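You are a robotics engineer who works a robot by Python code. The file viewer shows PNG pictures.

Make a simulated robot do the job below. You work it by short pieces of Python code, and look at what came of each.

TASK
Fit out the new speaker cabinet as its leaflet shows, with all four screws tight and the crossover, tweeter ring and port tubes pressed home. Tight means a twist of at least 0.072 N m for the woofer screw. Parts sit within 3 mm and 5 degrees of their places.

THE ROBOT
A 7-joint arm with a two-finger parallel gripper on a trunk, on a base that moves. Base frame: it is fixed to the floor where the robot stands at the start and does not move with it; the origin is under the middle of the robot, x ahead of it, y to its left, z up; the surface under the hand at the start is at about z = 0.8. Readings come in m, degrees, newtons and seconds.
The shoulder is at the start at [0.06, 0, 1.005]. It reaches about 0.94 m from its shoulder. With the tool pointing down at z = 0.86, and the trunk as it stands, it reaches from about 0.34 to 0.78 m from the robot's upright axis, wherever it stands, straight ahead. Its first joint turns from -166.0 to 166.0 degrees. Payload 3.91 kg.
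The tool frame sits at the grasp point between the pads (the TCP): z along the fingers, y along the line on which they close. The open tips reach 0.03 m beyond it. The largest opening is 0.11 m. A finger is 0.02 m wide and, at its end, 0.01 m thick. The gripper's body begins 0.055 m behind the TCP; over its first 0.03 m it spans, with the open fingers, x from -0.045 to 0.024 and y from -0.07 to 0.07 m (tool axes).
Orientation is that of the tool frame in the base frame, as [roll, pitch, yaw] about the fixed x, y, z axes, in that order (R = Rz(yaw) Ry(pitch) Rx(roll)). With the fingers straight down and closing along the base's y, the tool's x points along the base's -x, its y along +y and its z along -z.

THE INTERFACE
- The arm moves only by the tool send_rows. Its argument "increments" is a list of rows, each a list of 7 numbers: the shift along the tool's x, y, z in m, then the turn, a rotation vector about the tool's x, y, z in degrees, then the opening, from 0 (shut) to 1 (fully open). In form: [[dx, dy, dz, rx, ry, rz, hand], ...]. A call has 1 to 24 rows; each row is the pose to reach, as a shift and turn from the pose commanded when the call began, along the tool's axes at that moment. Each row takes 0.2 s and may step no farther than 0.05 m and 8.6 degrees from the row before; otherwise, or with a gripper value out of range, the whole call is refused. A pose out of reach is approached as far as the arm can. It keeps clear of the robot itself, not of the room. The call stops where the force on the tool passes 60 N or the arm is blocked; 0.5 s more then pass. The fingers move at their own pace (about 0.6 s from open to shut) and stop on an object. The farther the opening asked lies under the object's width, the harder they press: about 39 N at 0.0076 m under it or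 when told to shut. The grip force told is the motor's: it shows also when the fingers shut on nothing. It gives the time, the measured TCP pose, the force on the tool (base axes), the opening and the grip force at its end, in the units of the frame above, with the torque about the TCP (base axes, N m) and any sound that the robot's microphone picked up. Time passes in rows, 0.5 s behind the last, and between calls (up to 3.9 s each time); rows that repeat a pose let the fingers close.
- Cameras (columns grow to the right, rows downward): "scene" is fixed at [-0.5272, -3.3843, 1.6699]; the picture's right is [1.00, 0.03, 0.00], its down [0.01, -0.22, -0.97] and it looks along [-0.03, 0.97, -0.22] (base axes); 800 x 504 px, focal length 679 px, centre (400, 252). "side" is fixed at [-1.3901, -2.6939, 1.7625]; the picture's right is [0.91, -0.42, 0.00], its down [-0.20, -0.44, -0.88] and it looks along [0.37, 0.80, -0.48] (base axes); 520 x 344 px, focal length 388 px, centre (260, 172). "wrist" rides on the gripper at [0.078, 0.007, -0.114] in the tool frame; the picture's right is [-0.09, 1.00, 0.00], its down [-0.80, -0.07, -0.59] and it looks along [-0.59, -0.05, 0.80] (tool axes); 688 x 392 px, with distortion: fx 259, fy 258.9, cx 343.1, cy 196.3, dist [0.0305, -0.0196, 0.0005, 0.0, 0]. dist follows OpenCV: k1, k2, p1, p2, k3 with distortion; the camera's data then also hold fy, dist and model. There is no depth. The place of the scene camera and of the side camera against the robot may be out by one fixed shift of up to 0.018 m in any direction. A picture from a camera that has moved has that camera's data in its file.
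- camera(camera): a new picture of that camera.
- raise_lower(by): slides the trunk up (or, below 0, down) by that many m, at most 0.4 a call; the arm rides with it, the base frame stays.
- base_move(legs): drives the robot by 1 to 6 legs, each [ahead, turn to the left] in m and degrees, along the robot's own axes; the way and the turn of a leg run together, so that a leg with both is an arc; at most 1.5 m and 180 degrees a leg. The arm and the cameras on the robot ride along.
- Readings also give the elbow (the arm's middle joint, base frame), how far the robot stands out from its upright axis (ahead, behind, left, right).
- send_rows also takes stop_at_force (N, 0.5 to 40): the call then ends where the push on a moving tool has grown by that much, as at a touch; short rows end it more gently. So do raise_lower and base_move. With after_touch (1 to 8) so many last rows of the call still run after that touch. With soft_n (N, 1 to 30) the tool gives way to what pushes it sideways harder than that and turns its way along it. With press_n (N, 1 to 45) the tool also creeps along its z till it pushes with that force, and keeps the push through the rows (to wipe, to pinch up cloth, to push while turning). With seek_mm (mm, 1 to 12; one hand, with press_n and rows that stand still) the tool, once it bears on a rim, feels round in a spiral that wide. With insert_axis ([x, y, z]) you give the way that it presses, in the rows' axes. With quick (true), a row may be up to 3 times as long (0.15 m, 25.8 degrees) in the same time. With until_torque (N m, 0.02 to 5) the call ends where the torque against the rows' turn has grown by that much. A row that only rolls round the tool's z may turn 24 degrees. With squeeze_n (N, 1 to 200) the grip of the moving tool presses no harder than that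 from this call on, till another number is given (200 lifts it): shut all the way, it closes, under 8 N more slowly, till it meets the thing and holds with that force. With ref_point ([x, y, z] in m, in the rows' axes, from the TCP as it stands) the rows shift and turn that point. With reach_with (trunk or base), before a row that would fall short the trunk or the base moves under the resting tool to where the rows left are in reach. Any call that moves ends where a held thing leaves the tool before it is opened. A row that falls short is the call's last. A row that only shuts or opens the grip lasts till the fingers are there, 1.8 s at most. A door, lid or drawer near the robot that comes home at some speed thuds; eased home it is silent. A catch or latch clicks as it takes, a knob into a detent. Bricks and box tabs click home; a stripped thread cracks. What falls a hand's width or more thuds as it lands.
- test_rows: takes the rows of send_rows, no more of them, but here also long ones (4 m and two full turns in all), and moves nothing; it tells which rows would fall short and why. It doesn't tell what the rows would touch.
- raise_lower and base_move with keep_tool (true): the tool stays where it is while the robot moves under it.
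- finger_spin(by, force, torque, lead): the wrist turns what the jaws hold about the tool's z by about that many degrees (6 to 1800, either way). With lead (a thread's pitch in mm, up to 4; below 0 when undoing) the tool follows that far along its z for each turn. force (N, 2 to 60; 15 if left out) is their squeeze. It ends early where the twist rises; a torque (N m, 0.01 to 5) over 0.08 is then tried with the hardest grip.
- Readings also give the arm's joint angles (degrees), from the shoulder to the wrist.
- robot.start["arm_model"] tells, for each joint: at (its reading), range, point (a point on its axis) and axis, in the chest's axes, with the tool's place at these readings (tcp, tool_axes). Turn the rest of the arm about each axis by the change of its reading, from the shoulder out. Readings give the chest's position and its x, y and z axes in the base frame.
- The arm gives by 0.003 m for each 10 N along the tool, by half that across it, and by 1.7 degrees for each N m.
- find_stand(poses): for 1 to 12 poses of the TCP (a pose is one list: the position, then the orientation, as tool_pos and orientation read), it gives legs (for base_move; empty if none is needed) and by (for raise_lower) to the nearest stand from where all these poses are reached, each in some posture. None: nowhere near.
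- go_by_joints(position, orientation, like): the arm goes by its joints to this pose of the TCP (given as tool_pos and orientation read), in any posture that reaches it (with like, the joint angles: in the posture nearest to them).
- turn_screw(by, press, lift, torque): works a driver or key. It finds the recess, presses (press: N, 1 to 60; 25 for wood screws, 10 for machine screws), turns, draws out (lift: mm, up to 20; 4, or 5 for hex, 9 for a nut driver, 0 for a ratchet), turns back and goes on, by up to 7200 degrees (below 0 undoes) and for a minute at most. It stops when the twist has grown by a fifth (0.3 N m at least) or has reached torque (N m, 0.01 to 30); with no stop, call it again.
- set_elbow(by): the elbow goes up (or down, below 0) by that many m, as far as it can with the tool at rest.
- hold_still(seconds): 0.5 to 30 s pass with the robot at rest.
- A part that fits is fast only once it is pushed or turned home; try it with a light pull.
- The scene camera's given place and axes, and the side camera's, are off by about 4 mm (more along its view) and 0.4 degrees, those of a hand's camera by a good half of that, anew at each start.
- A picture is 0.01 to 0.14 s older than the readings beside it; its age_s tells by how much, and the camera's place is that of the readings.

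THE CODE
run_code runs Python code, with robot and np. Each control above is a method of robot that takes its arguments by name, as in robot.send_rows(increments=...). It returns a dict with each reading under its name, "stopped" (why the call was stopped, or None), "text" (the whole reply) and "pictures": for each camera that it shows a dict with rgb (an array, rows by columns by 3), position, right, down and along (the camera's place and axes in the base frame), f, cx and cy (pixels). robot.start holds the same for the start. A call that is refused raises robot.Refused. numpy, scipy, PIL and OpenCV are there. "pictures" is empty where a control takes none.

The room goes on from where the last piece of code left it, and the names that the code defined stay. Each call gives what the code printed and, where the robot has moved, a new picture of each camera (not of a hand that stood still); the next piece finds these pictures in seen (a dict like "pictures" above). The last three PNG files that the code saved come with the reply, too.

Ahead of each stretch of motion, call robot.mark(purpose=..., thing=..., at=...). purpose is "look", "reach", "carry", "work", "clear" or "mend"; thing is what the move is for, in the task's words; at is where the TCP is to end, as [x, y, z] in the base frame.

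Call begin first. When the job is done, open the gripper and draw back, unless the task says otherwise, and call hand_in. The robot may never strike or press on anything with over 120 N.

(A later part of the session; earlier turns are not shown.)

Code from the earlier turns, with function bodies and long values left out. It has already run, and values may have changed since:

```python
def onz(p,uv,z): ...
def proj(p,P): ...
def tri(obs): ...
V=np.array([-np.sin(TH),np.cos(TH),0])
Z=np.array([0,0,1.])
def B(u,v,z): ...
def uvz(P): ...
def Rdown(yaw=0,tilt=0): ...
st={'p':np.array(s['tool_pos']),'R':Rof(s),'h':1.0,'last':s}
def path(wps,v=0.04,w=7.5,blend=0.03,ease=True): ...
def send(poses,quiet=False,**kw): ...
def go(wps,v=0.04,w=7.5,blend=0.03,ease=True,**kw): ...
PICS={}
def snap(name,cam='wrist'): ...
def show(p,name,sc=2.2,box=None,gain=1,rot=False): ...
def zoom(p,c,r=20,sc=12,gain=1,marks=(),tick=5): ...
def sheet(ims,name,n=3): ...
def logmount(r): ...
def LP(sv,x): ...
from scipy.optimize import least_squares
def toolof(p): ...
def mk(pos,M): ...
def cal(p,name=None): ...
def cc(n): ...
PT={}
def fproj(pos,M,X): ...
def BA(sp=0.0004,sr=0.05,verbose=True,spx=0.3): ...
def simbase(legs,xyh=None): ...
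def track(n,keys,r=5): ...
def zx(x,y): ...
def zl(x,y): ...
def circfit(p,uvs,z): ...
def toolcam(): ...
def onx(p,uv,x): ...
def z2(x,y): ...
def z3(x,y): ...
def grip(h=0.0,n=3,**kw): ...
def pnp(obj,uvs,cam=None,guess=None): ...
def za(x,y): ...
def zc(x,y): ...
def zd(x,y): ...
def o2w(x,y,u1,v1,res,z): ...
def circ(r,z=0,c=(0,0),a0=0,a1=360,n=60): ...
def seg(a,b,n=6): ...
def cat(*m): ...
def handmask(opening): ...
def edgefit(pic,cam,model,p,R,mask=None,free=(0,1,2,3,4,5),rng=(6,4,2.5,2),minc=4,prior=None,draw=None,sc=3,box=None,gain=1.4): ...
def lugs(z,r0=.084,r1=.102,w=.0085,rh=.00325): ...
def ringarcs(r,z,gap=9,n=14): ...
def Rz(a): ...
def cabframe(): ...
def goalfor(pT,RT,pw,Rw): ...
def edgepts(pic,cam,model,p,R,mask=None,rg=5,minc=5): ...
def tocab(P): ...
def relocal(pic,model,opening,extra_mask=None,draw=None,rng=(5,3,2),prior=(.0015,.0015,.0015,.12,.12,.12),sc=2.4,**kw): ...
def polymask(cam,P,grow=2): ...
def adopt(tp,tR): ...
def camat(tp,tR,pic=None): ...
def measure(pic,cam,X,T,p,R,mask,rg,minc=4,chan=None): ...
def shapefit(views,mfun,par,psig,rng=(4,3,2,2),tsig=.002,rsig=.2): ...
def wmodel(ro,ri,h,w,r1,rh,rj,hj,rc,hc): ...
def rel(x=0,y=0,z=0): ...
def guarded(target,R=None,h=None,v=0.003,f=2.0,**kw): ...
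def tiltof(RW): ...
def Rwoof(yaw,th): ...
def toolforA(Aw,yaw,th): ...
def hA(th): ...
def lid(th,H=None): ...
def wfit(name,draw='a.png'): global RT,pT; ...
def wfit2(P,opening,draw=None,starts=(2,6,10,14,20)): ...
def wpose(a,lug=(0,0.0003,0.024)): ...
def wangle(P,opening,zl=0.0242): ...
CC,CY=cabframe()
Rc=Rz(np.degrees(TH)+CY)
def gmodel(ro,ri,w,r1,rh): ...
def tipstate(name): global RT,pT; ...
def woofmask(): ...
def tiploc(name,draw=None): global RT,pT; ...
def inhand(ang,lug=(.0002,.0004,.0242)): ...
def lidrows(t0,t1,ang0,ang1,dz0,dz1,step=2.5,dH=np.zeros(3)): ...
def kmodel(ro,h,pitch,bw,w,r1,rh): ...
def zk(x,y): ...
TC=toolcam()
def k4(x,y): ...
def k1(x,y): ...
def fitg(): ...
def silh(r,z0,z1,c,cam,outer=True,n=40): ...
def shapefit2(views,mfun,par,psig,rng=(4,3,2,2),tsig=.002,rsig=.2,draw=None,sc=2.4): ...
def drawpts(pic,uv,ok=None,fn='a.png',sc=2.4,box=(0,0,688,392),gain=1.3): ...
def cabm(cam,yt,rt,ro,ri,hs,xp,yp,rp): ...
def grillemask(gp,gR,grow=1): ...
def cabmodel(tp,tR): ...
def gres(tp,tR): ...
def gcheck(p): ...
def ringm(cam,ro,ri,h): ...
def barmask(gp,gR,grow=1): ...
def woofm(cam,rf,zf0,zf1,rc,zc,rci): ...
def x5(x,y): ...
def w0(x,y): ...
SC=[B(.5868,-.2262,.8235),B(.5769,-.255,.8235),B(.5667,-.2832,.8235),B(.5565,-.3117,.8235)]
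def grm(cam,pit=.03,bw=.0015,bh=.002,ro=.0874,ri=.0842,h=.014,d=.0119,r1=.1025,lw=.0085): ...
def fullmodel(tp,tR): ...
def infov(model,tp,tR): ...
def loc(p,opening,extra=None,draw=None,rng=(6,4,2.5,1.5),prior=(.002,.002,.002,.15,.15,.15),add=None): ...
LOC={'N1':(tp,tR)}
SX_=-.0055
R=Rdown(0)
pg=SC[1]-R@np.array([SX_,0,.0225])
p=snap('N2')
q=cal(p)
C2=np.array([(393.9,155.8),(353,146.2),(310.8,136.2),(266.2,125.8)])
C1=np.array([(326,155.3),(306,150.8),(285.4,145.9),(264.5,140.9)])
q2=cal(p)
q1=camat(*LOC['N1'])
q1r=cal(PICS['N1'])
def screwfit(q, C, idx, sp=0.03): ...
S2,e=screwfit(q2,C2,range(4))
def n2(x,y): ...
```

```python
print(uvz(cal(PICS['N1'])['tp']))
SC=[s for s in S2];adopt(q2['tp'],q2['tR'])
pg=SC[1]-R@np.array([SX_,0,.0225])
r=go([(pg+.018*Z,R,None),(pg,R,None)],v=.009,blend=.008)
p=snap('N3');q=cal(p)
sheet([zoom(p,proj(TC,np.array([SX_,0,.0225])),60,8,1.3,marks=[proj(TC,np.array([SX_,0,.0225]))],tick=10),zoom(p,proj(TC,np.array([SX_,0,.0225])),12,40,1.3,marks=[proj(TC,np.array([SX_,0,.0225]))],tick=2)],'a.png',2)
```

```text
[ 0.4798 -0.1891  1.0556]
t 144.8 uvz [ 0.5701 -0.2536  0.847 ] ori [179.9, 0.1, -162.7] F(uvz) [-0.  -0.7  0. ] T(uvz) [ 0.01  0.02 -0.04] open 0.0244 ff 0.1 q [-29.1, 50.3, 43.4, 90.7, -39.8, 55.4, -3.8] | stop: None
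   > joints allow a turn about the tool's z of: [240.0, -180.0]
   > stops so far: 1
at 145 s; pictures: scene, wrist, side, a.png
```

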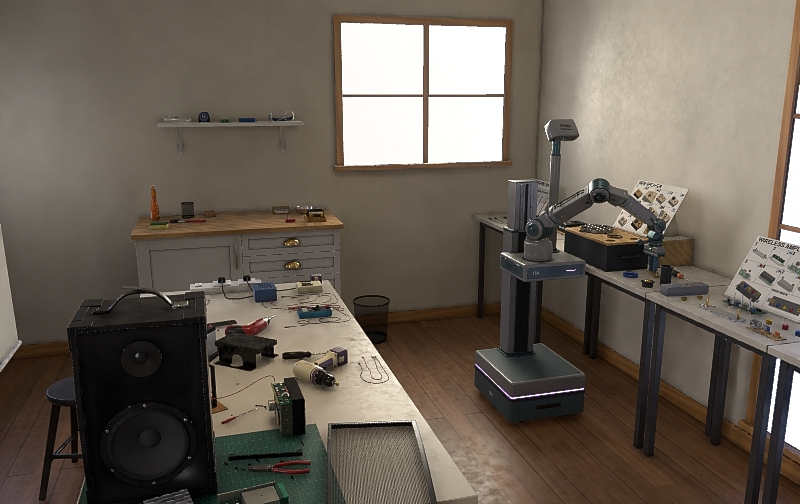

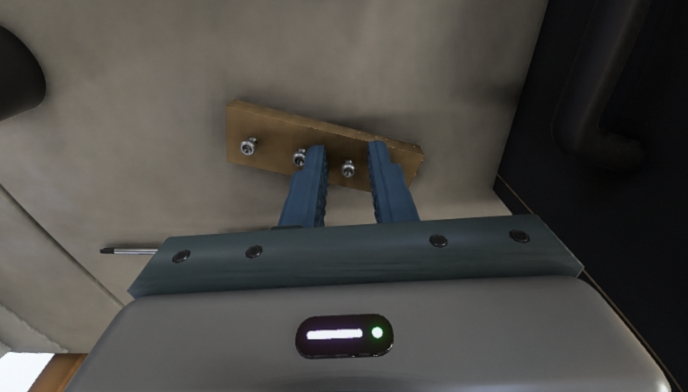

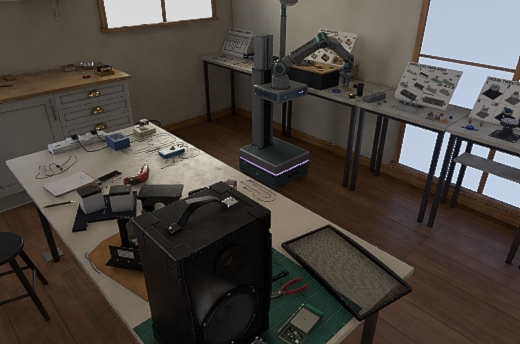

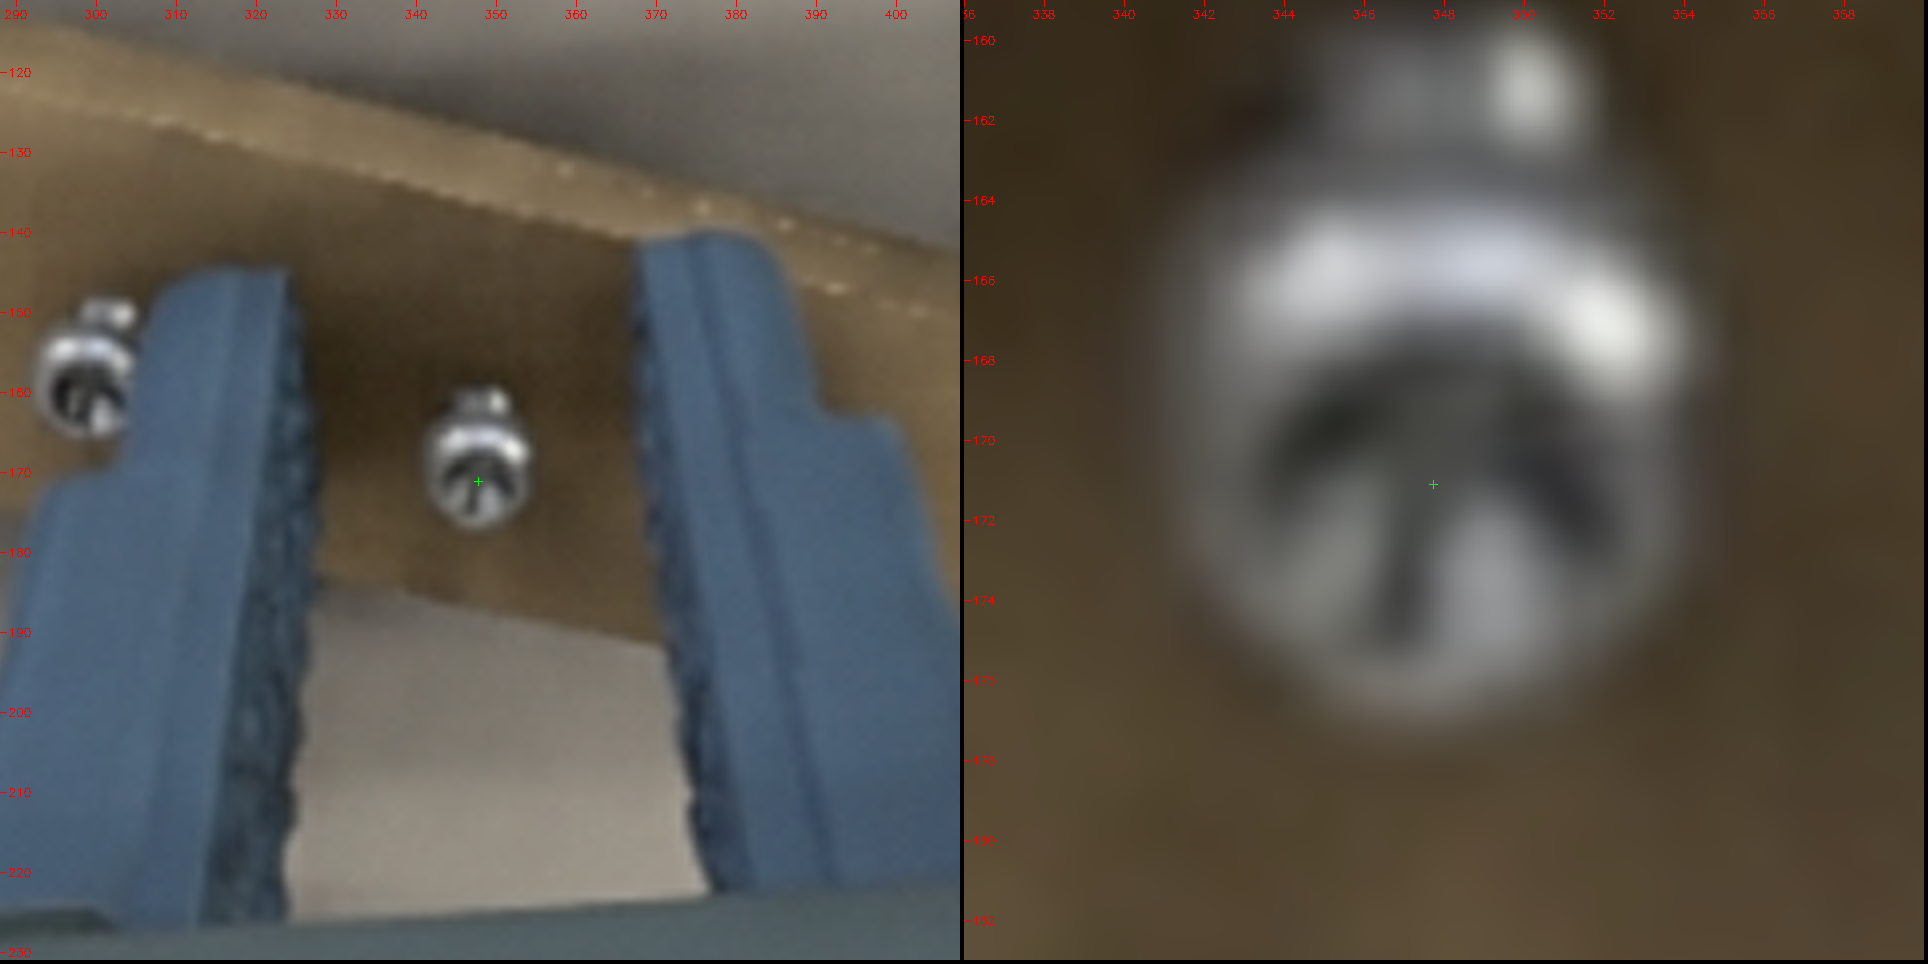

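```python
sheet([zoom(p,np.array(c)-[0,2],11,20,1.2,marks=[c],tick=2) for c in [(347.7,171.4),(298.4,160.2),(247.6,148.7)]],'a.png',4)
S3,e=screwfit(q,np.array([(347.7,171.4),(298.4,160.2),(247.6,148.7)]),[1,2,3]);print((S3[1]-q['tp'])@q['tR'],e,uvz(q['tp']),uvz(S3[1]))
```

```text
[-0.0066 -0.0003  0.0242] 0.5660671374077992 [ 0.5701 -0.2542  0.8465] [ 0.5767 -0.2544  0.8223]
at 145 s; pictures: a.png
```

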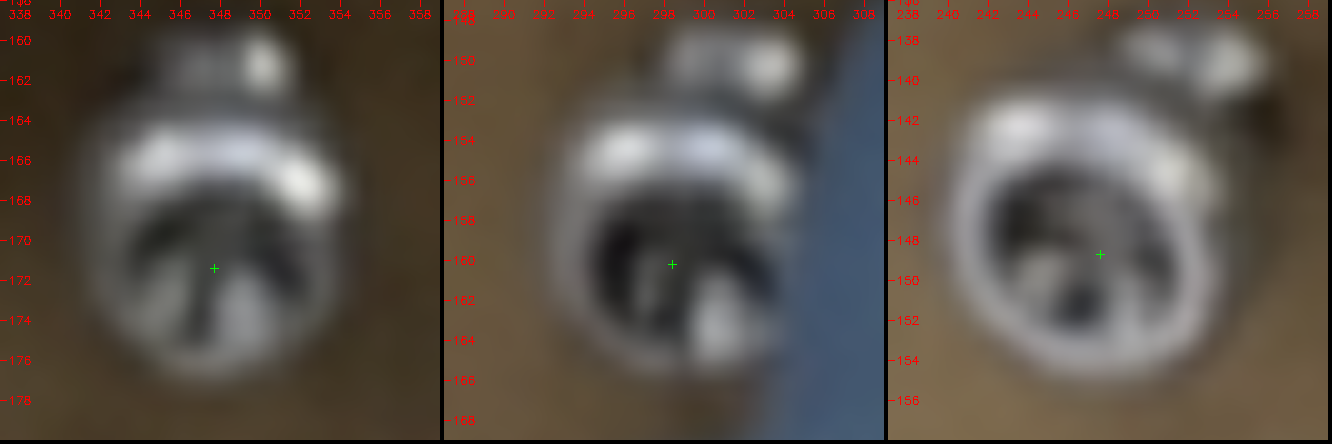

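```python
r=grip(0,2)
robot.mark(purpose='carry',thing='woofer screw',at=(PT['hN']+.045*Z).tolist())
r=go([(st['p']+.025*Z,None,None)],v=.008)
p=snap('N4')
c=proj(TC,np.array([-.006,0,.0228]))
sheet([zoom(p,c-[0,8],24,20,1.3,marks=[proj(TC,np.array([-.006,0,z])) for z in(.0228,.03,.04,.045)],tick=5)],'a.png',1)
```

```text
t 145.5 uvz [ 0.5702 -0.2535  0.847 ] ori [179.9, 0.1, -162.7] F(uvz) [ 0.5 -0.1 -0.1] T(uvz) [-0.03 -0.    0.  ] open 0.0076 ff 39.0 q [-29.1, 50.3, 43.4, 90.7, -39.8, 55.4, -3.8] | stop: None
   > mean force: [-0.26, 0.09, 0.28]
   > joints allow a turn about the tool's z of: [240.0, -180.0]
   > stops so far: 1
t 147.0 uvz [ 0.5701 -0.2513  0.8709] ori [179.9, 0.1, -162.8] F(uvz) [ 0.  -0.3 -0.2] T(uvz) [0.01 0.01 0.  ] open 0.0076 ff 39.4 q [-28.5, 48.0, 44.7, 90.2, -38.0, 57.9, -4.9] | stop: None
   > joints allow a turn about the tool's z of: [240.0, -180.0]
   > stops so far: 1
at 147 s; pictures: scene, wrist, side, a.png
```

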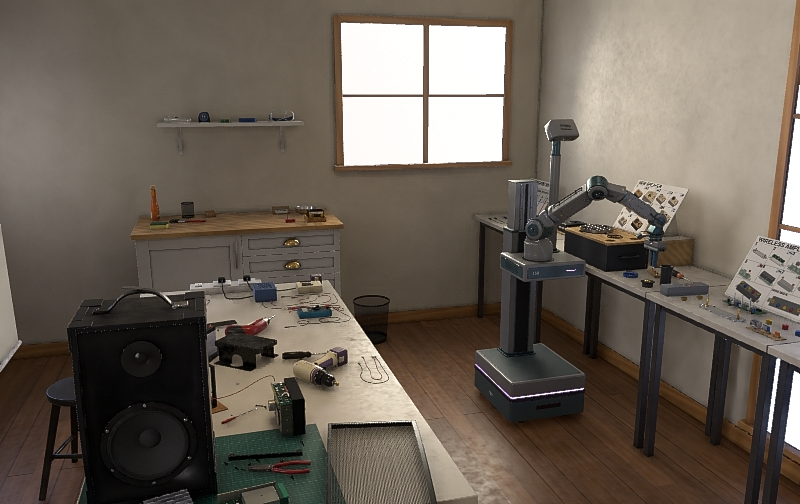

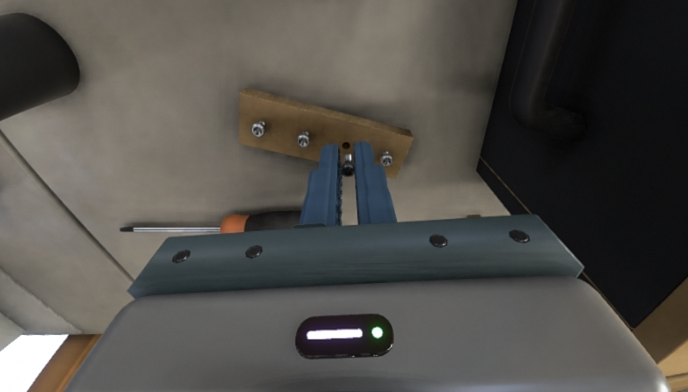

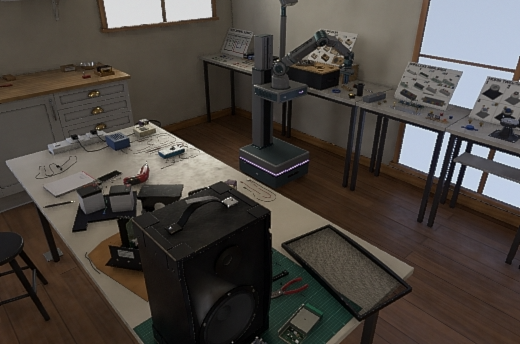

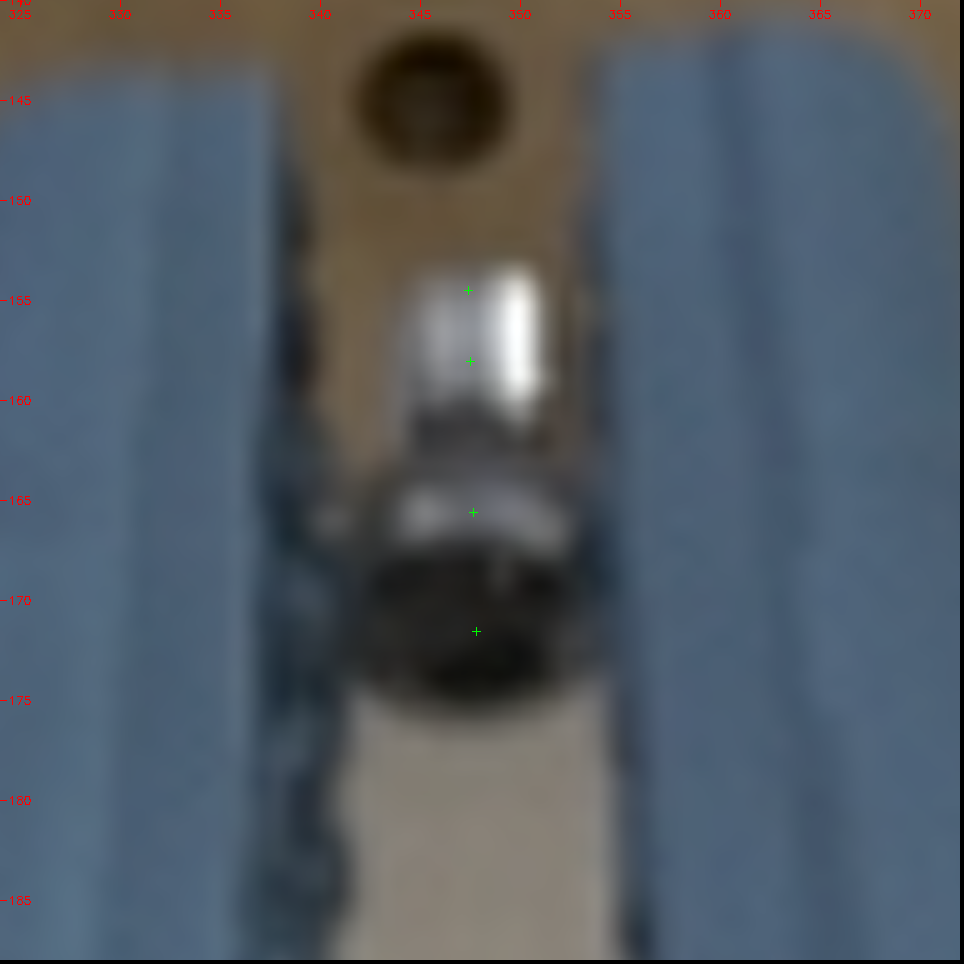

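```python
HO={k:CC+Rc@np.array(v) for k,v in dict(N=(-.094,0,0),F=(.094,0,0),L=(0,.094,0),R=(0,-.094,0)).items()}
tipT=np.array([-.006,0,.043])
R=Rdown(CY);pg=HO['N']-R@tipT   # tip at the baffle's level
robot.mark(purpose='carry',thing='woofer screw',at=pg.tolist())
r=go([(B(.565,-.25,1.035),None,None),(pg+.055*Z-.02*V,R,None),(pg+.02*Z,R,None)],v=.04,blend=.07)
p=snap('N5');tp,tR=loc(p,.0076,draw='a.png')
q=camat(tp,tR);print('tip vs hole',(tocab(tp+tR@tipT)-tocab(HO['N']))*1e3)
sheet([zoom(p,proj(TC,tipT),30,16,1.1,marks=[proj(q,HO['N']+.01*Z),proj(TC,tipT)],tick=5)],'b.png',1)
```

```text
t 151.8 uvz [0.3896 0.1517 1.0148] ori [-180.0, 0.2, -162.2] F(uvz) [ 0.2  1.  -0.1] T(uvz) [-0.02 -0.02  0.01] open 0.0076 ff 39.0 q [-65.3, -6.6, 40.6, 129.2, 5.1, 55.7, 13.1] | stop: None
   > joints allow a turn about the tool's z of: [40.0, -190.0]
   > stops so far: 1
reloc: tool [0.3886 0.1494 1.0157] minus cmd (mm) [-1.9  2.3  2.5] rot vs cmd (uvz) [ 0.03 -0.16  0.05] rms 0.15 144
tip vs hole [-1.7651  2.3794 22.4711]
at 152 s; pictures: scene, wrist, side, a.png, b.png
```

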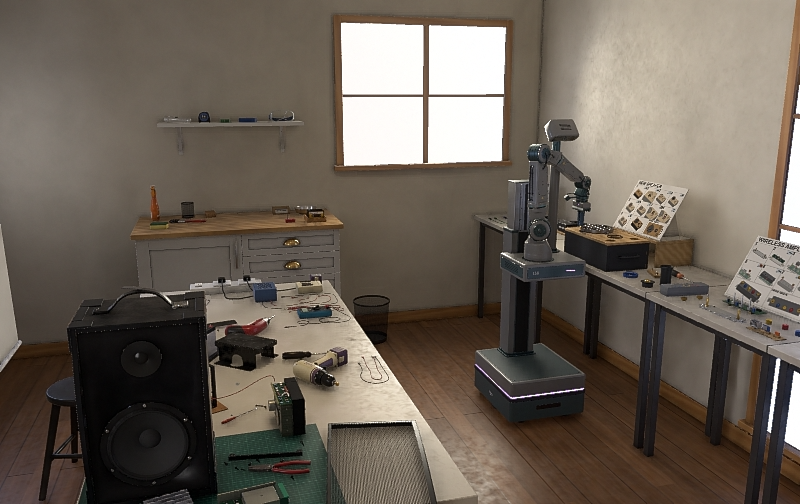

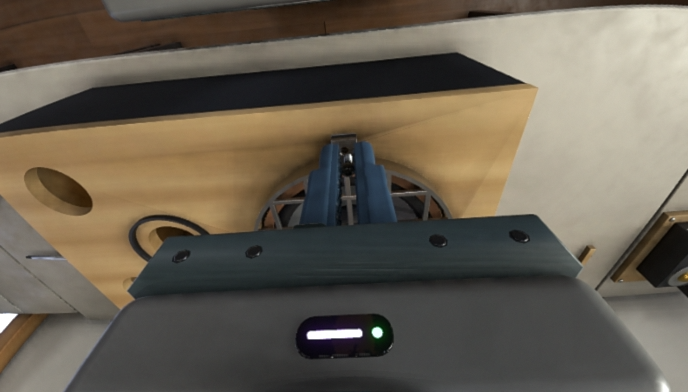

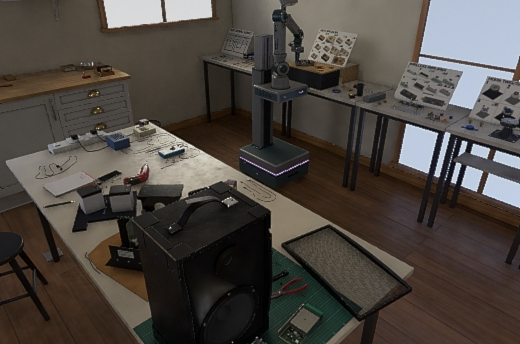

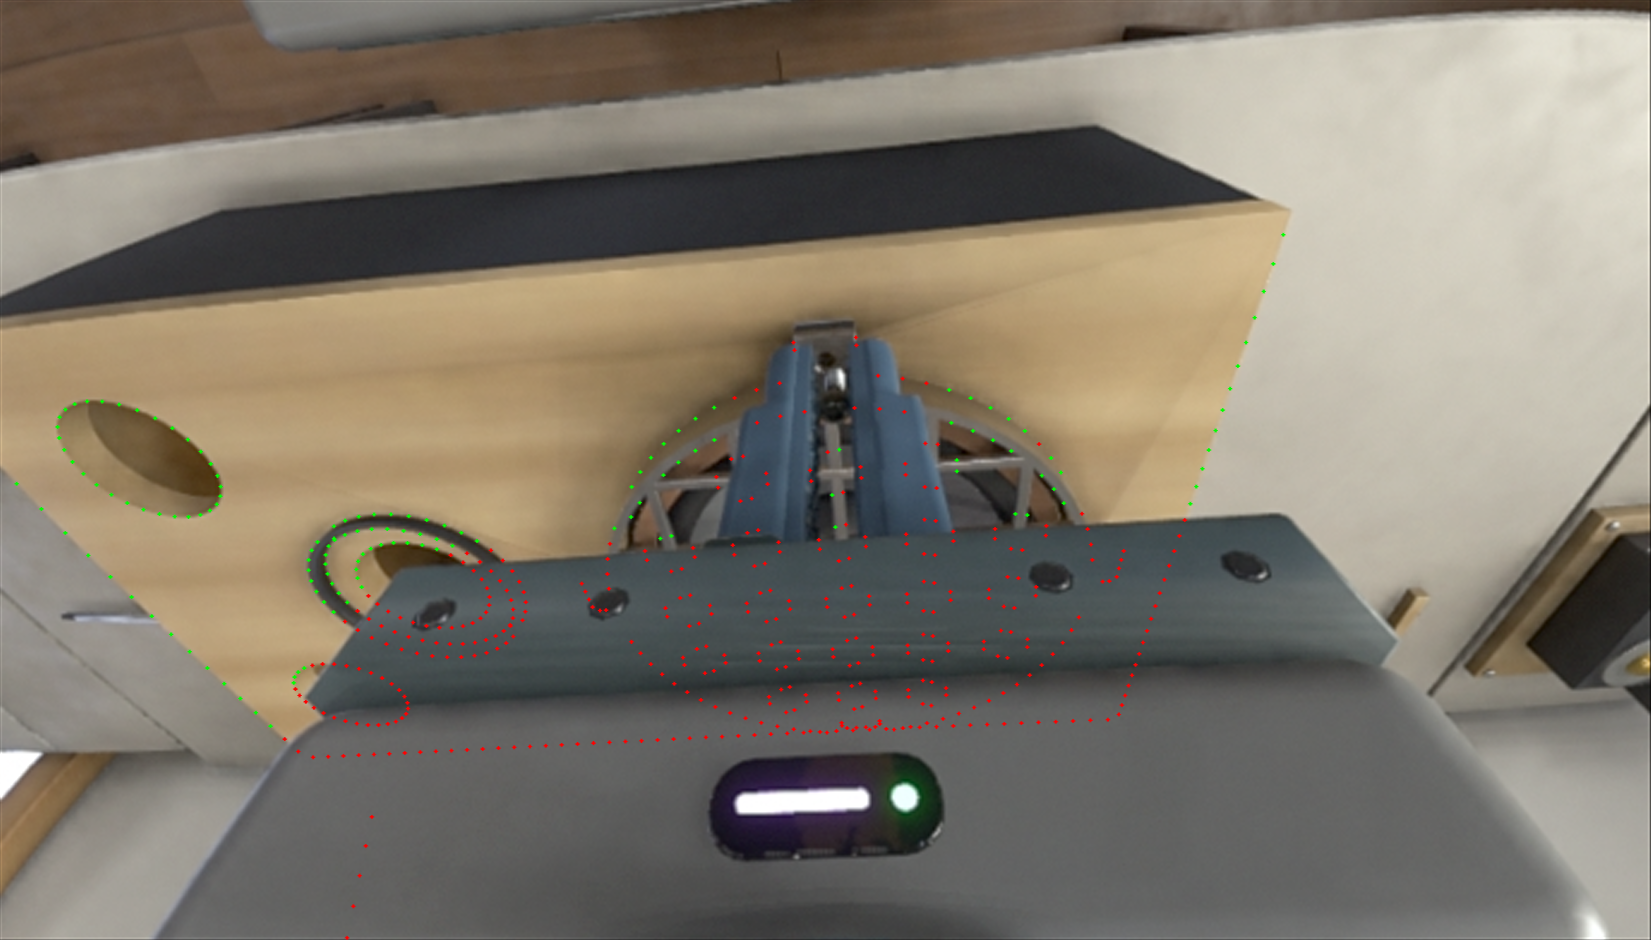

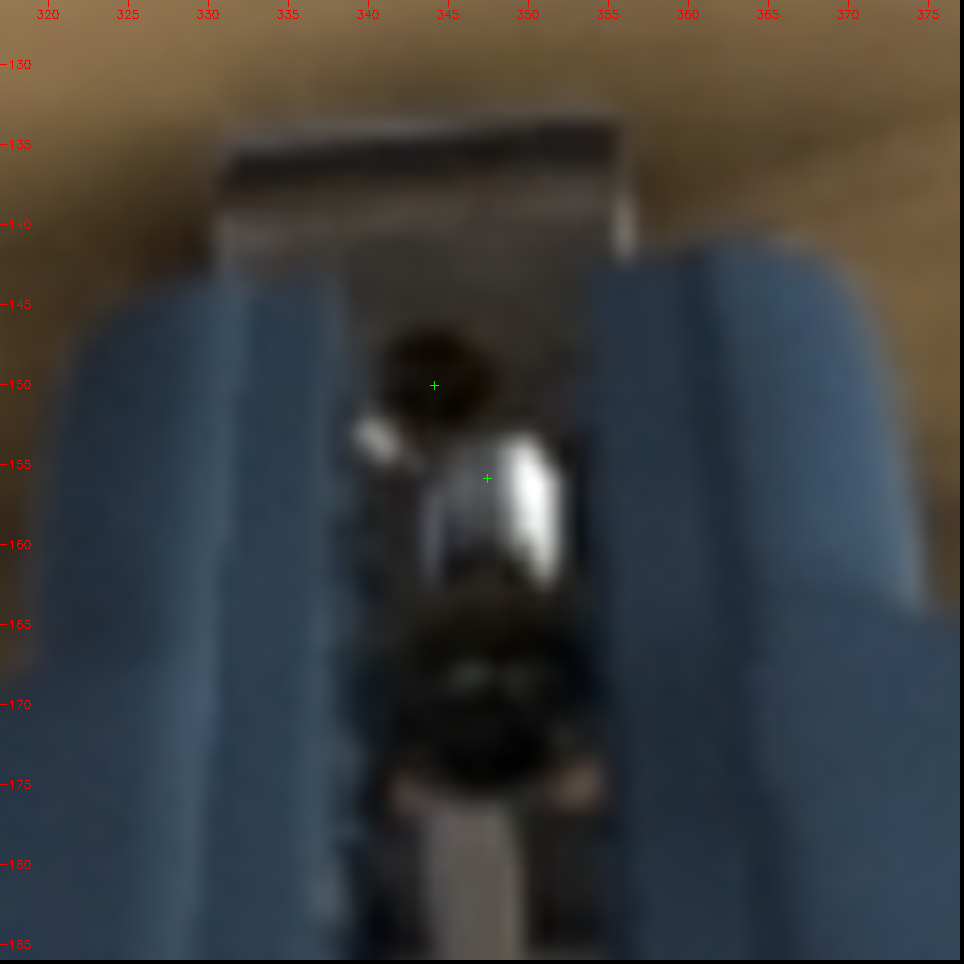

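```python
NEAR=cat(seg((-.122,-.29,-.012),(-.122,.12,-.012),30))
tp,tR=loc(p,.0076,add=NEAR);print('tip vs hole',(tocab(tp+tR@tipT)-tocab(HO['N']))*1e3)
adopt(tp,tR)
r=go([(pg+.0125*Z,R,None)],v=.004)
def tipcheck(name,k,op=.0076,add=None):
    p=snap(name);tp,tR=loc(p,op,draw='a.png',add=add);q=camat(tp,tR)
    print('tip vs hole',(tocab(tp+tR@tipT)-tocab(HO[k]))*1e3)
    sheet([zoom(p,proj(TC,tipT),30,16,1.5,marks=[proj(q,HO[k]+.01*Z),proj(TC,tipT)],tick=5)],'b.png',1);return tp,tR
tp,tR=tipcheck('N6','N',add=NEAR)
```

```text
reloc: tool [0.389  0.1495 1.0156] minus cmd (mm) [-1.6  2.4  2.4] rot vs cmd (uvz) [ 0.02 -0.14  0.01] rms 0.19 173
tip vs hole [-1.4365  2.4223 22.4352]
t 152.8 uvz [0.3927 0.1478 1.0044] ori [-180.0, 0.2, -162.2] F(uvz) [ 0.4 -0.7  0.7] T(uvz) [-0.01 -0.01  0.03] open 0.0076 ff 39.1 q [-64.9, -5.0, 40.8, 130.0, 4.0, 53.7, 13.5] | stop: None
   > joints allow a turn about the tool's z of: [160.0, -190.0]
   > stops so far: 1
reloc: tool [0.3927 0.1454 1.005 ] minus cmd (mm) [ 2.1 -1.6 -0.7] rot vs cmd (uvz) [ 0.02 -0.14  0.01] rms 0.18 157
tip vs hole [ 2.1908 -1.6536 11.8249]
at 153 s; pictures: scene, wrist, side, a.png, b.png
```

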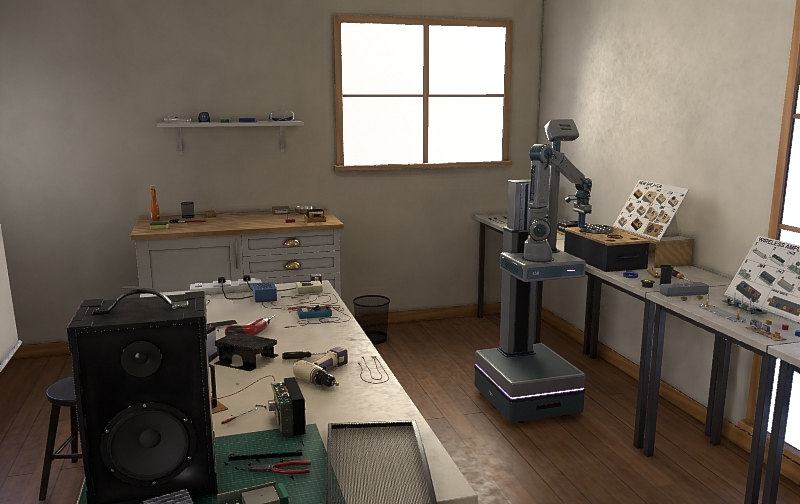

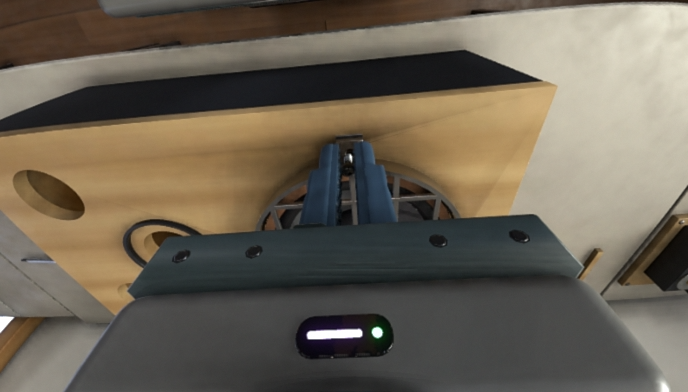

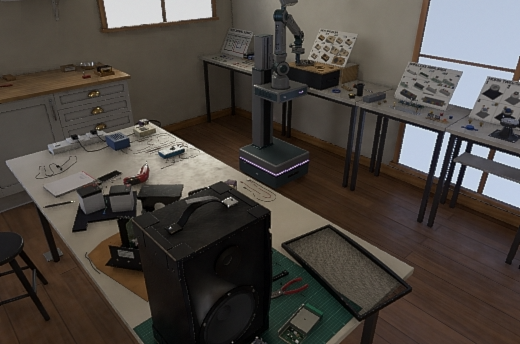

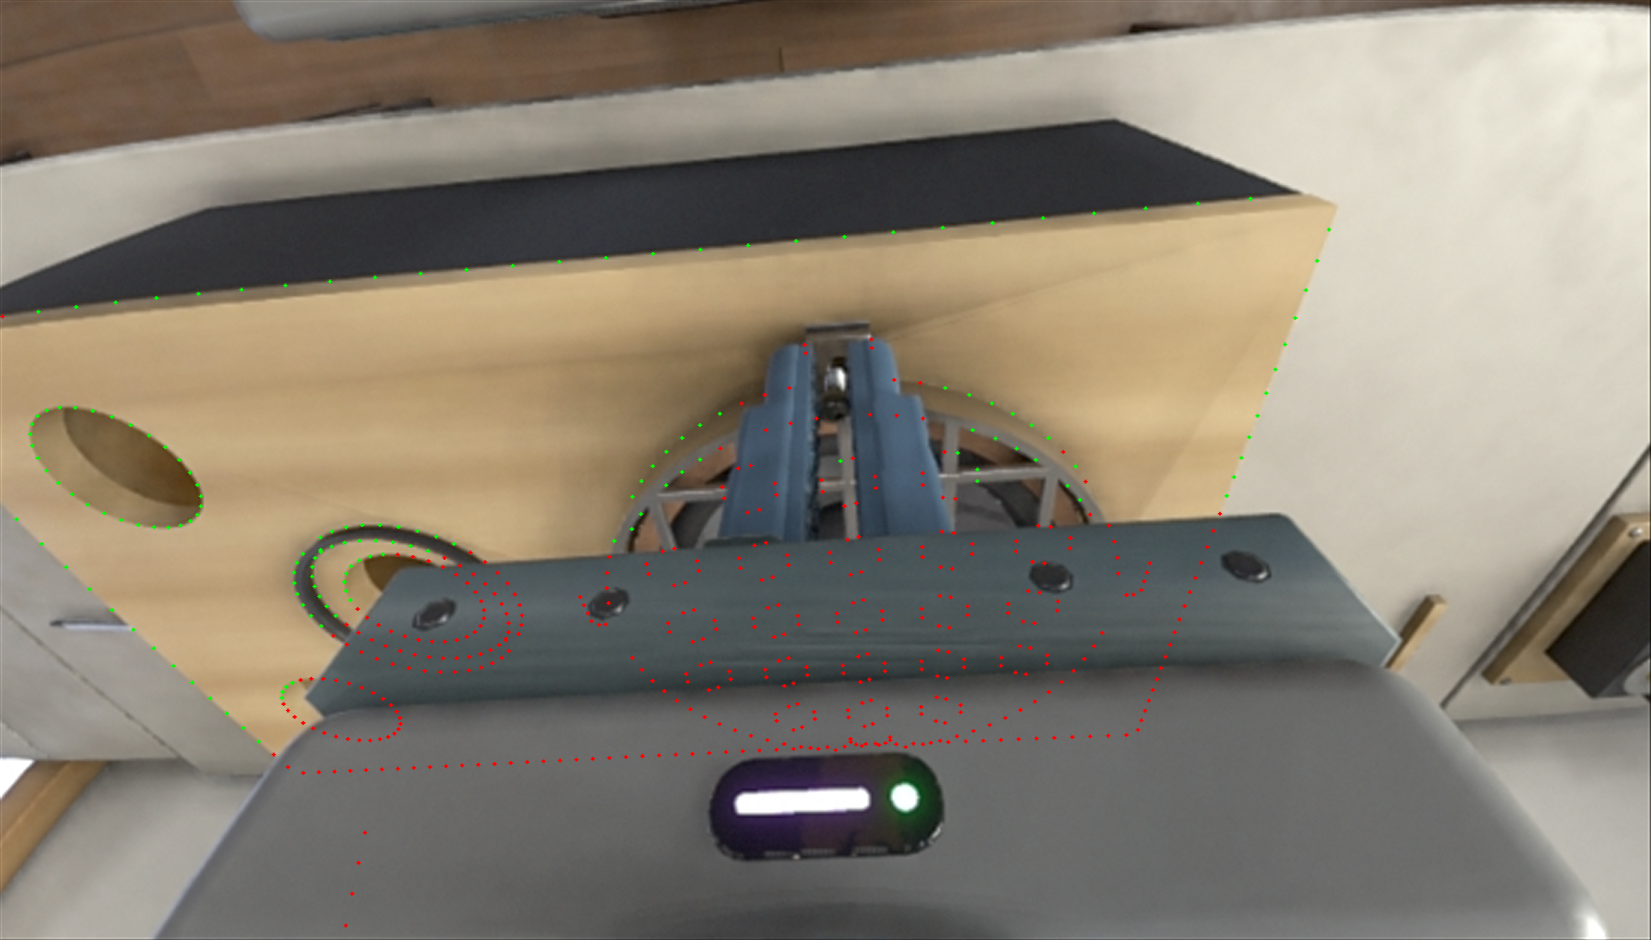

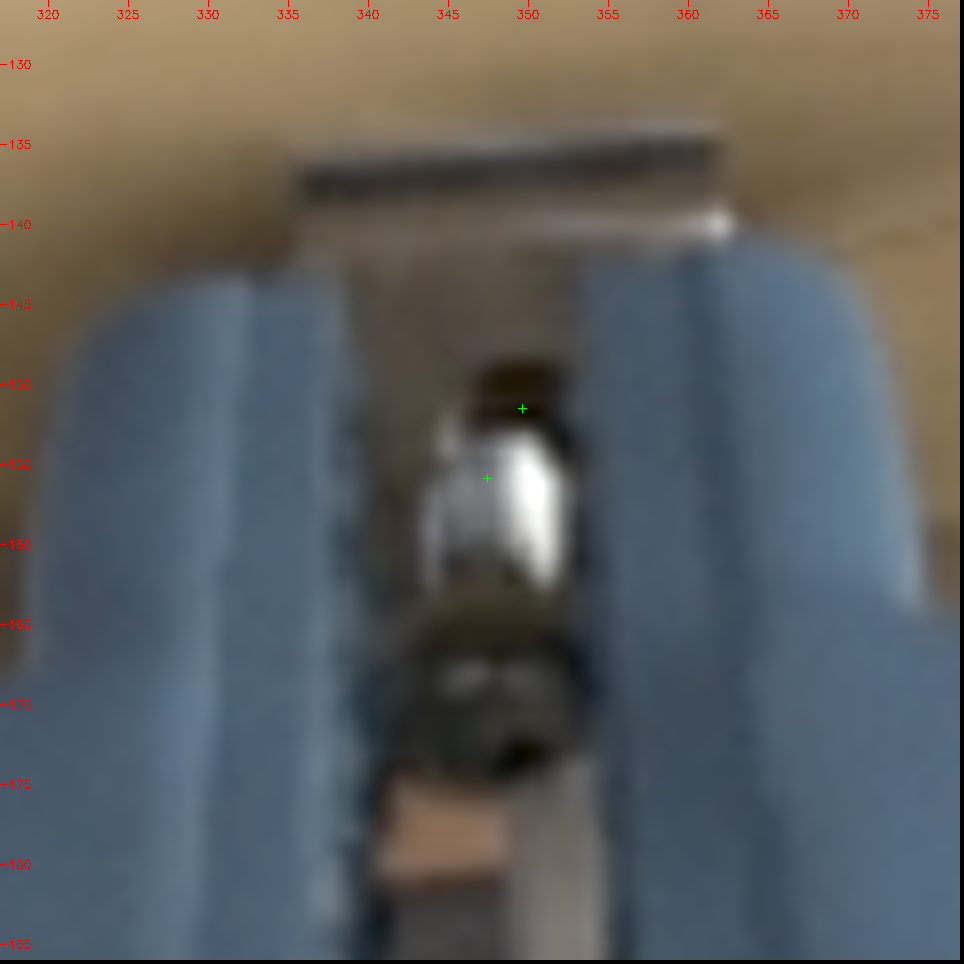

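```python
adopt(tp,tR)
r=go([(pg+.0112*Z,R,None)],v=.0015)
tp,tR=tipcheck('N7','N',add=NEAR)
```

```text
t 153.7 uvz [0.3892 0.1508 1.0029] ori [-180.0, 0.2, -162.2] F(uvz) [ 0.6 -0.4 -0.2] T(uvz) [ 0.01 -0.03  0.03] open 0.0076 ff 39.0 q [-65.1, -5.4, 41.0, 130.4, 4.3, 53.6, 13.6] | stop: None
   > joints allow a turn about the tool's z of: [140.0, -190.0]
   > stops so far: 1
reloc: tool [0.3894 0.1475 1.0044] minus cmd (mm) [-1.1  0.4 -0. ] rot vs cmd (uvz) [ 0.02 -0.1  -0.01] rms 0.16 148
tip vs hole [-1.0252  0.4748 11.2065]
at 154 s; pictures: scene, wrist, side, a.png, b.png
```

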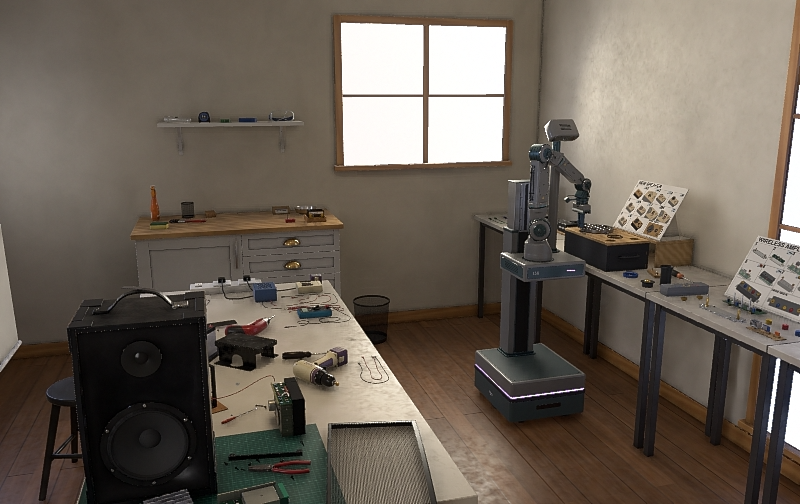

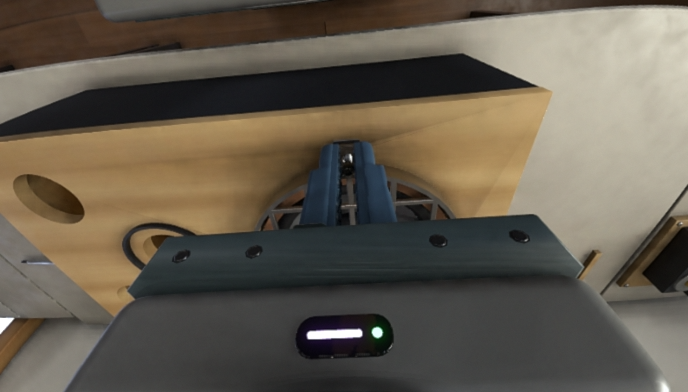

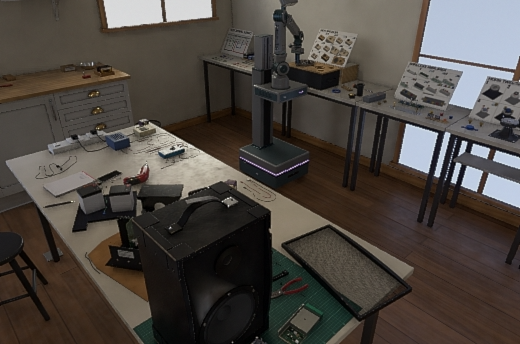

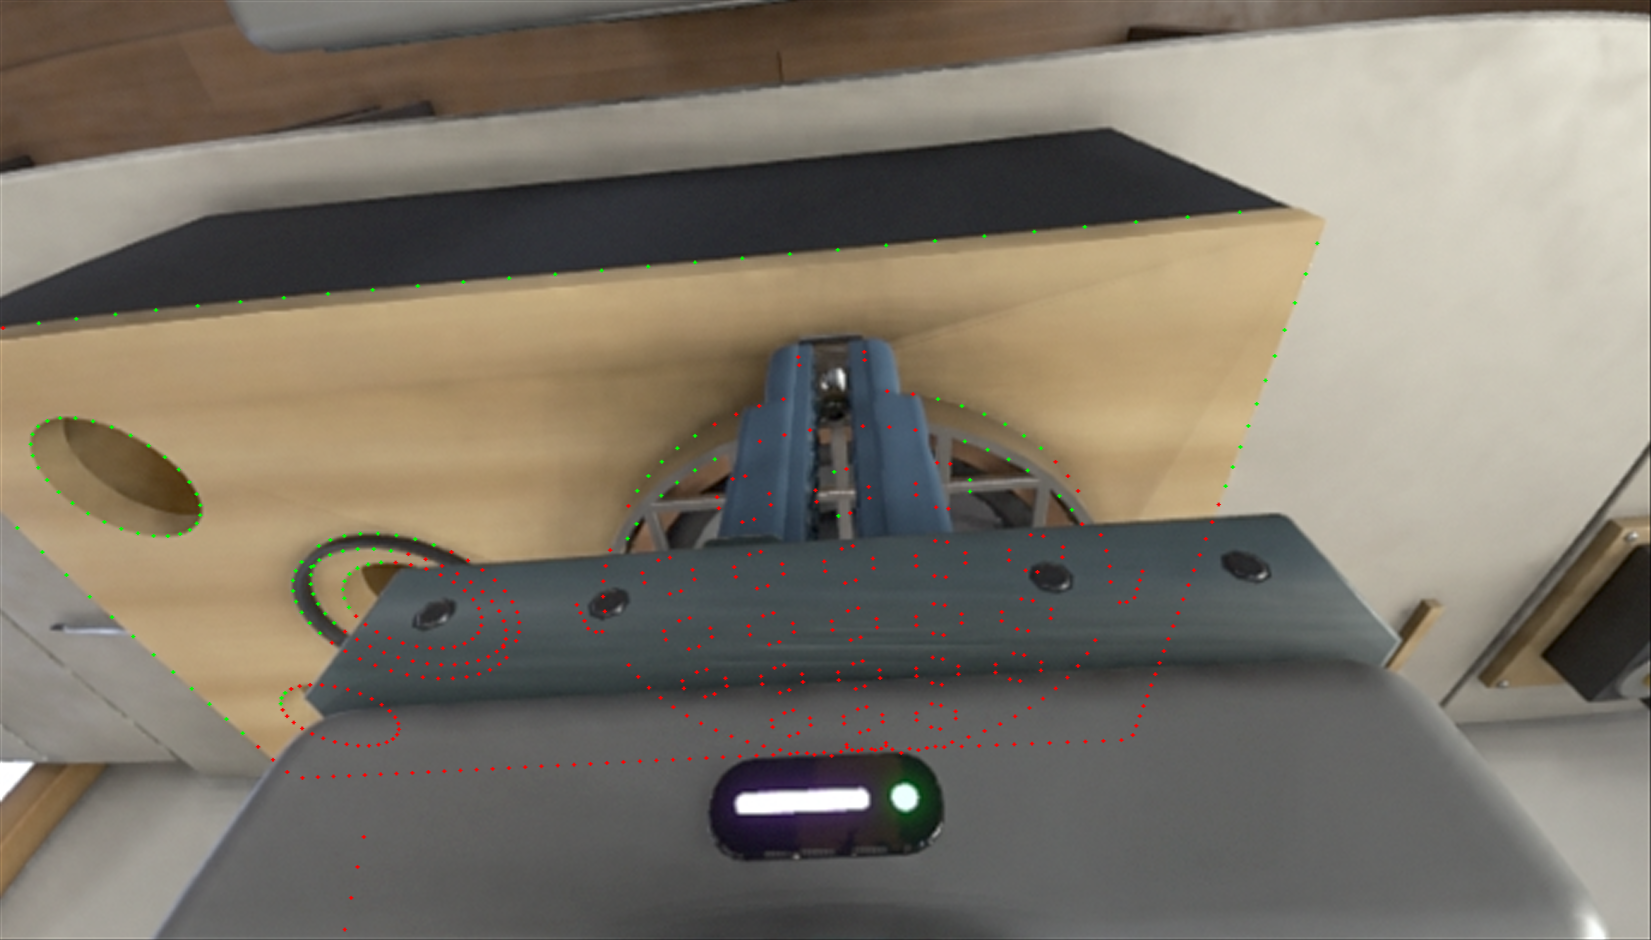

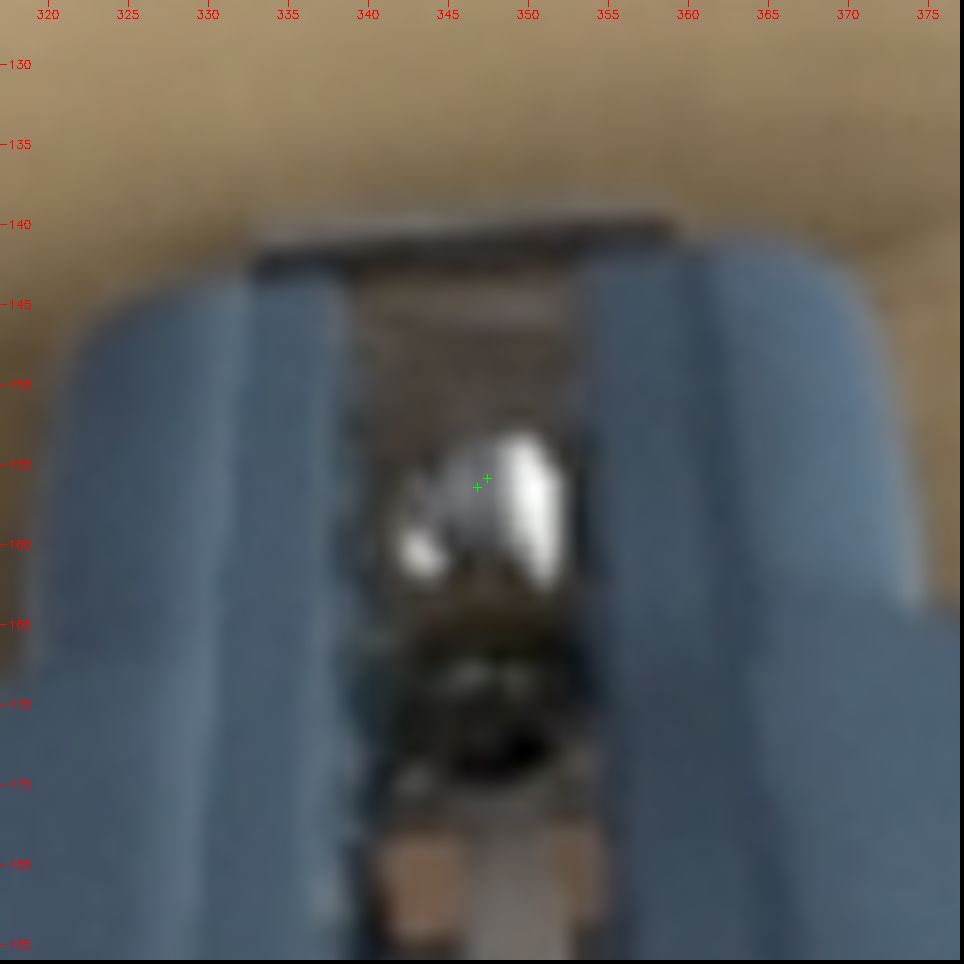

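```python
e=tp-st['p'];e[2]=0
adopt(st['p']+.55*e,st['R'])
robot.mark(purpose='work',thing='woofer screw',at=pg.tolist())
r=send(path([(pg+.0098*Z,R,None),(pg-.002*Z,R,None)],v=.0015,ease=False,blend=.0005),stop_at_force=2.5)
tp,tR=tipcheck('N8','N',add=NEAR)
```

```text
t 156.2 uvz [0.3897 0.1498 0.9899] ori [-179.7, -0.1, -162.3] F(uvz) [-0.4 -1.2  0.4] T(uvz) [-0.04 -0.03 -0.01] open 0.0074 ff 38.8 q [-65.1, -3.4, 41.8, 131.3, 2.7, 51.5, 15.4] | stop: stopped in row 9: the force on the tool changed by as much as was asked; the commanded pose now lies on the row's line, as far along as the tool got
   > joints allow a turn about the tool's z of: [150.0, -190.0]
   > stops so far: 1
   > stopped in row 9: the force on the tool changed by as much as was asked; the commanded pose now lies on the row's line, as far along as the tool got
reloc: tool [0.3906 0.1465 0.9914] minus cmd (mm) [ 0.9 -3.3  1.5] rot vs cmd (uvz) [0.1  0.17 0.09] rms 0.12 136
tip vs hole [-0.1701 -0.7897 -1.8111]
at 156 s; pictures: scene, wrist, side, a.png, b.png
```

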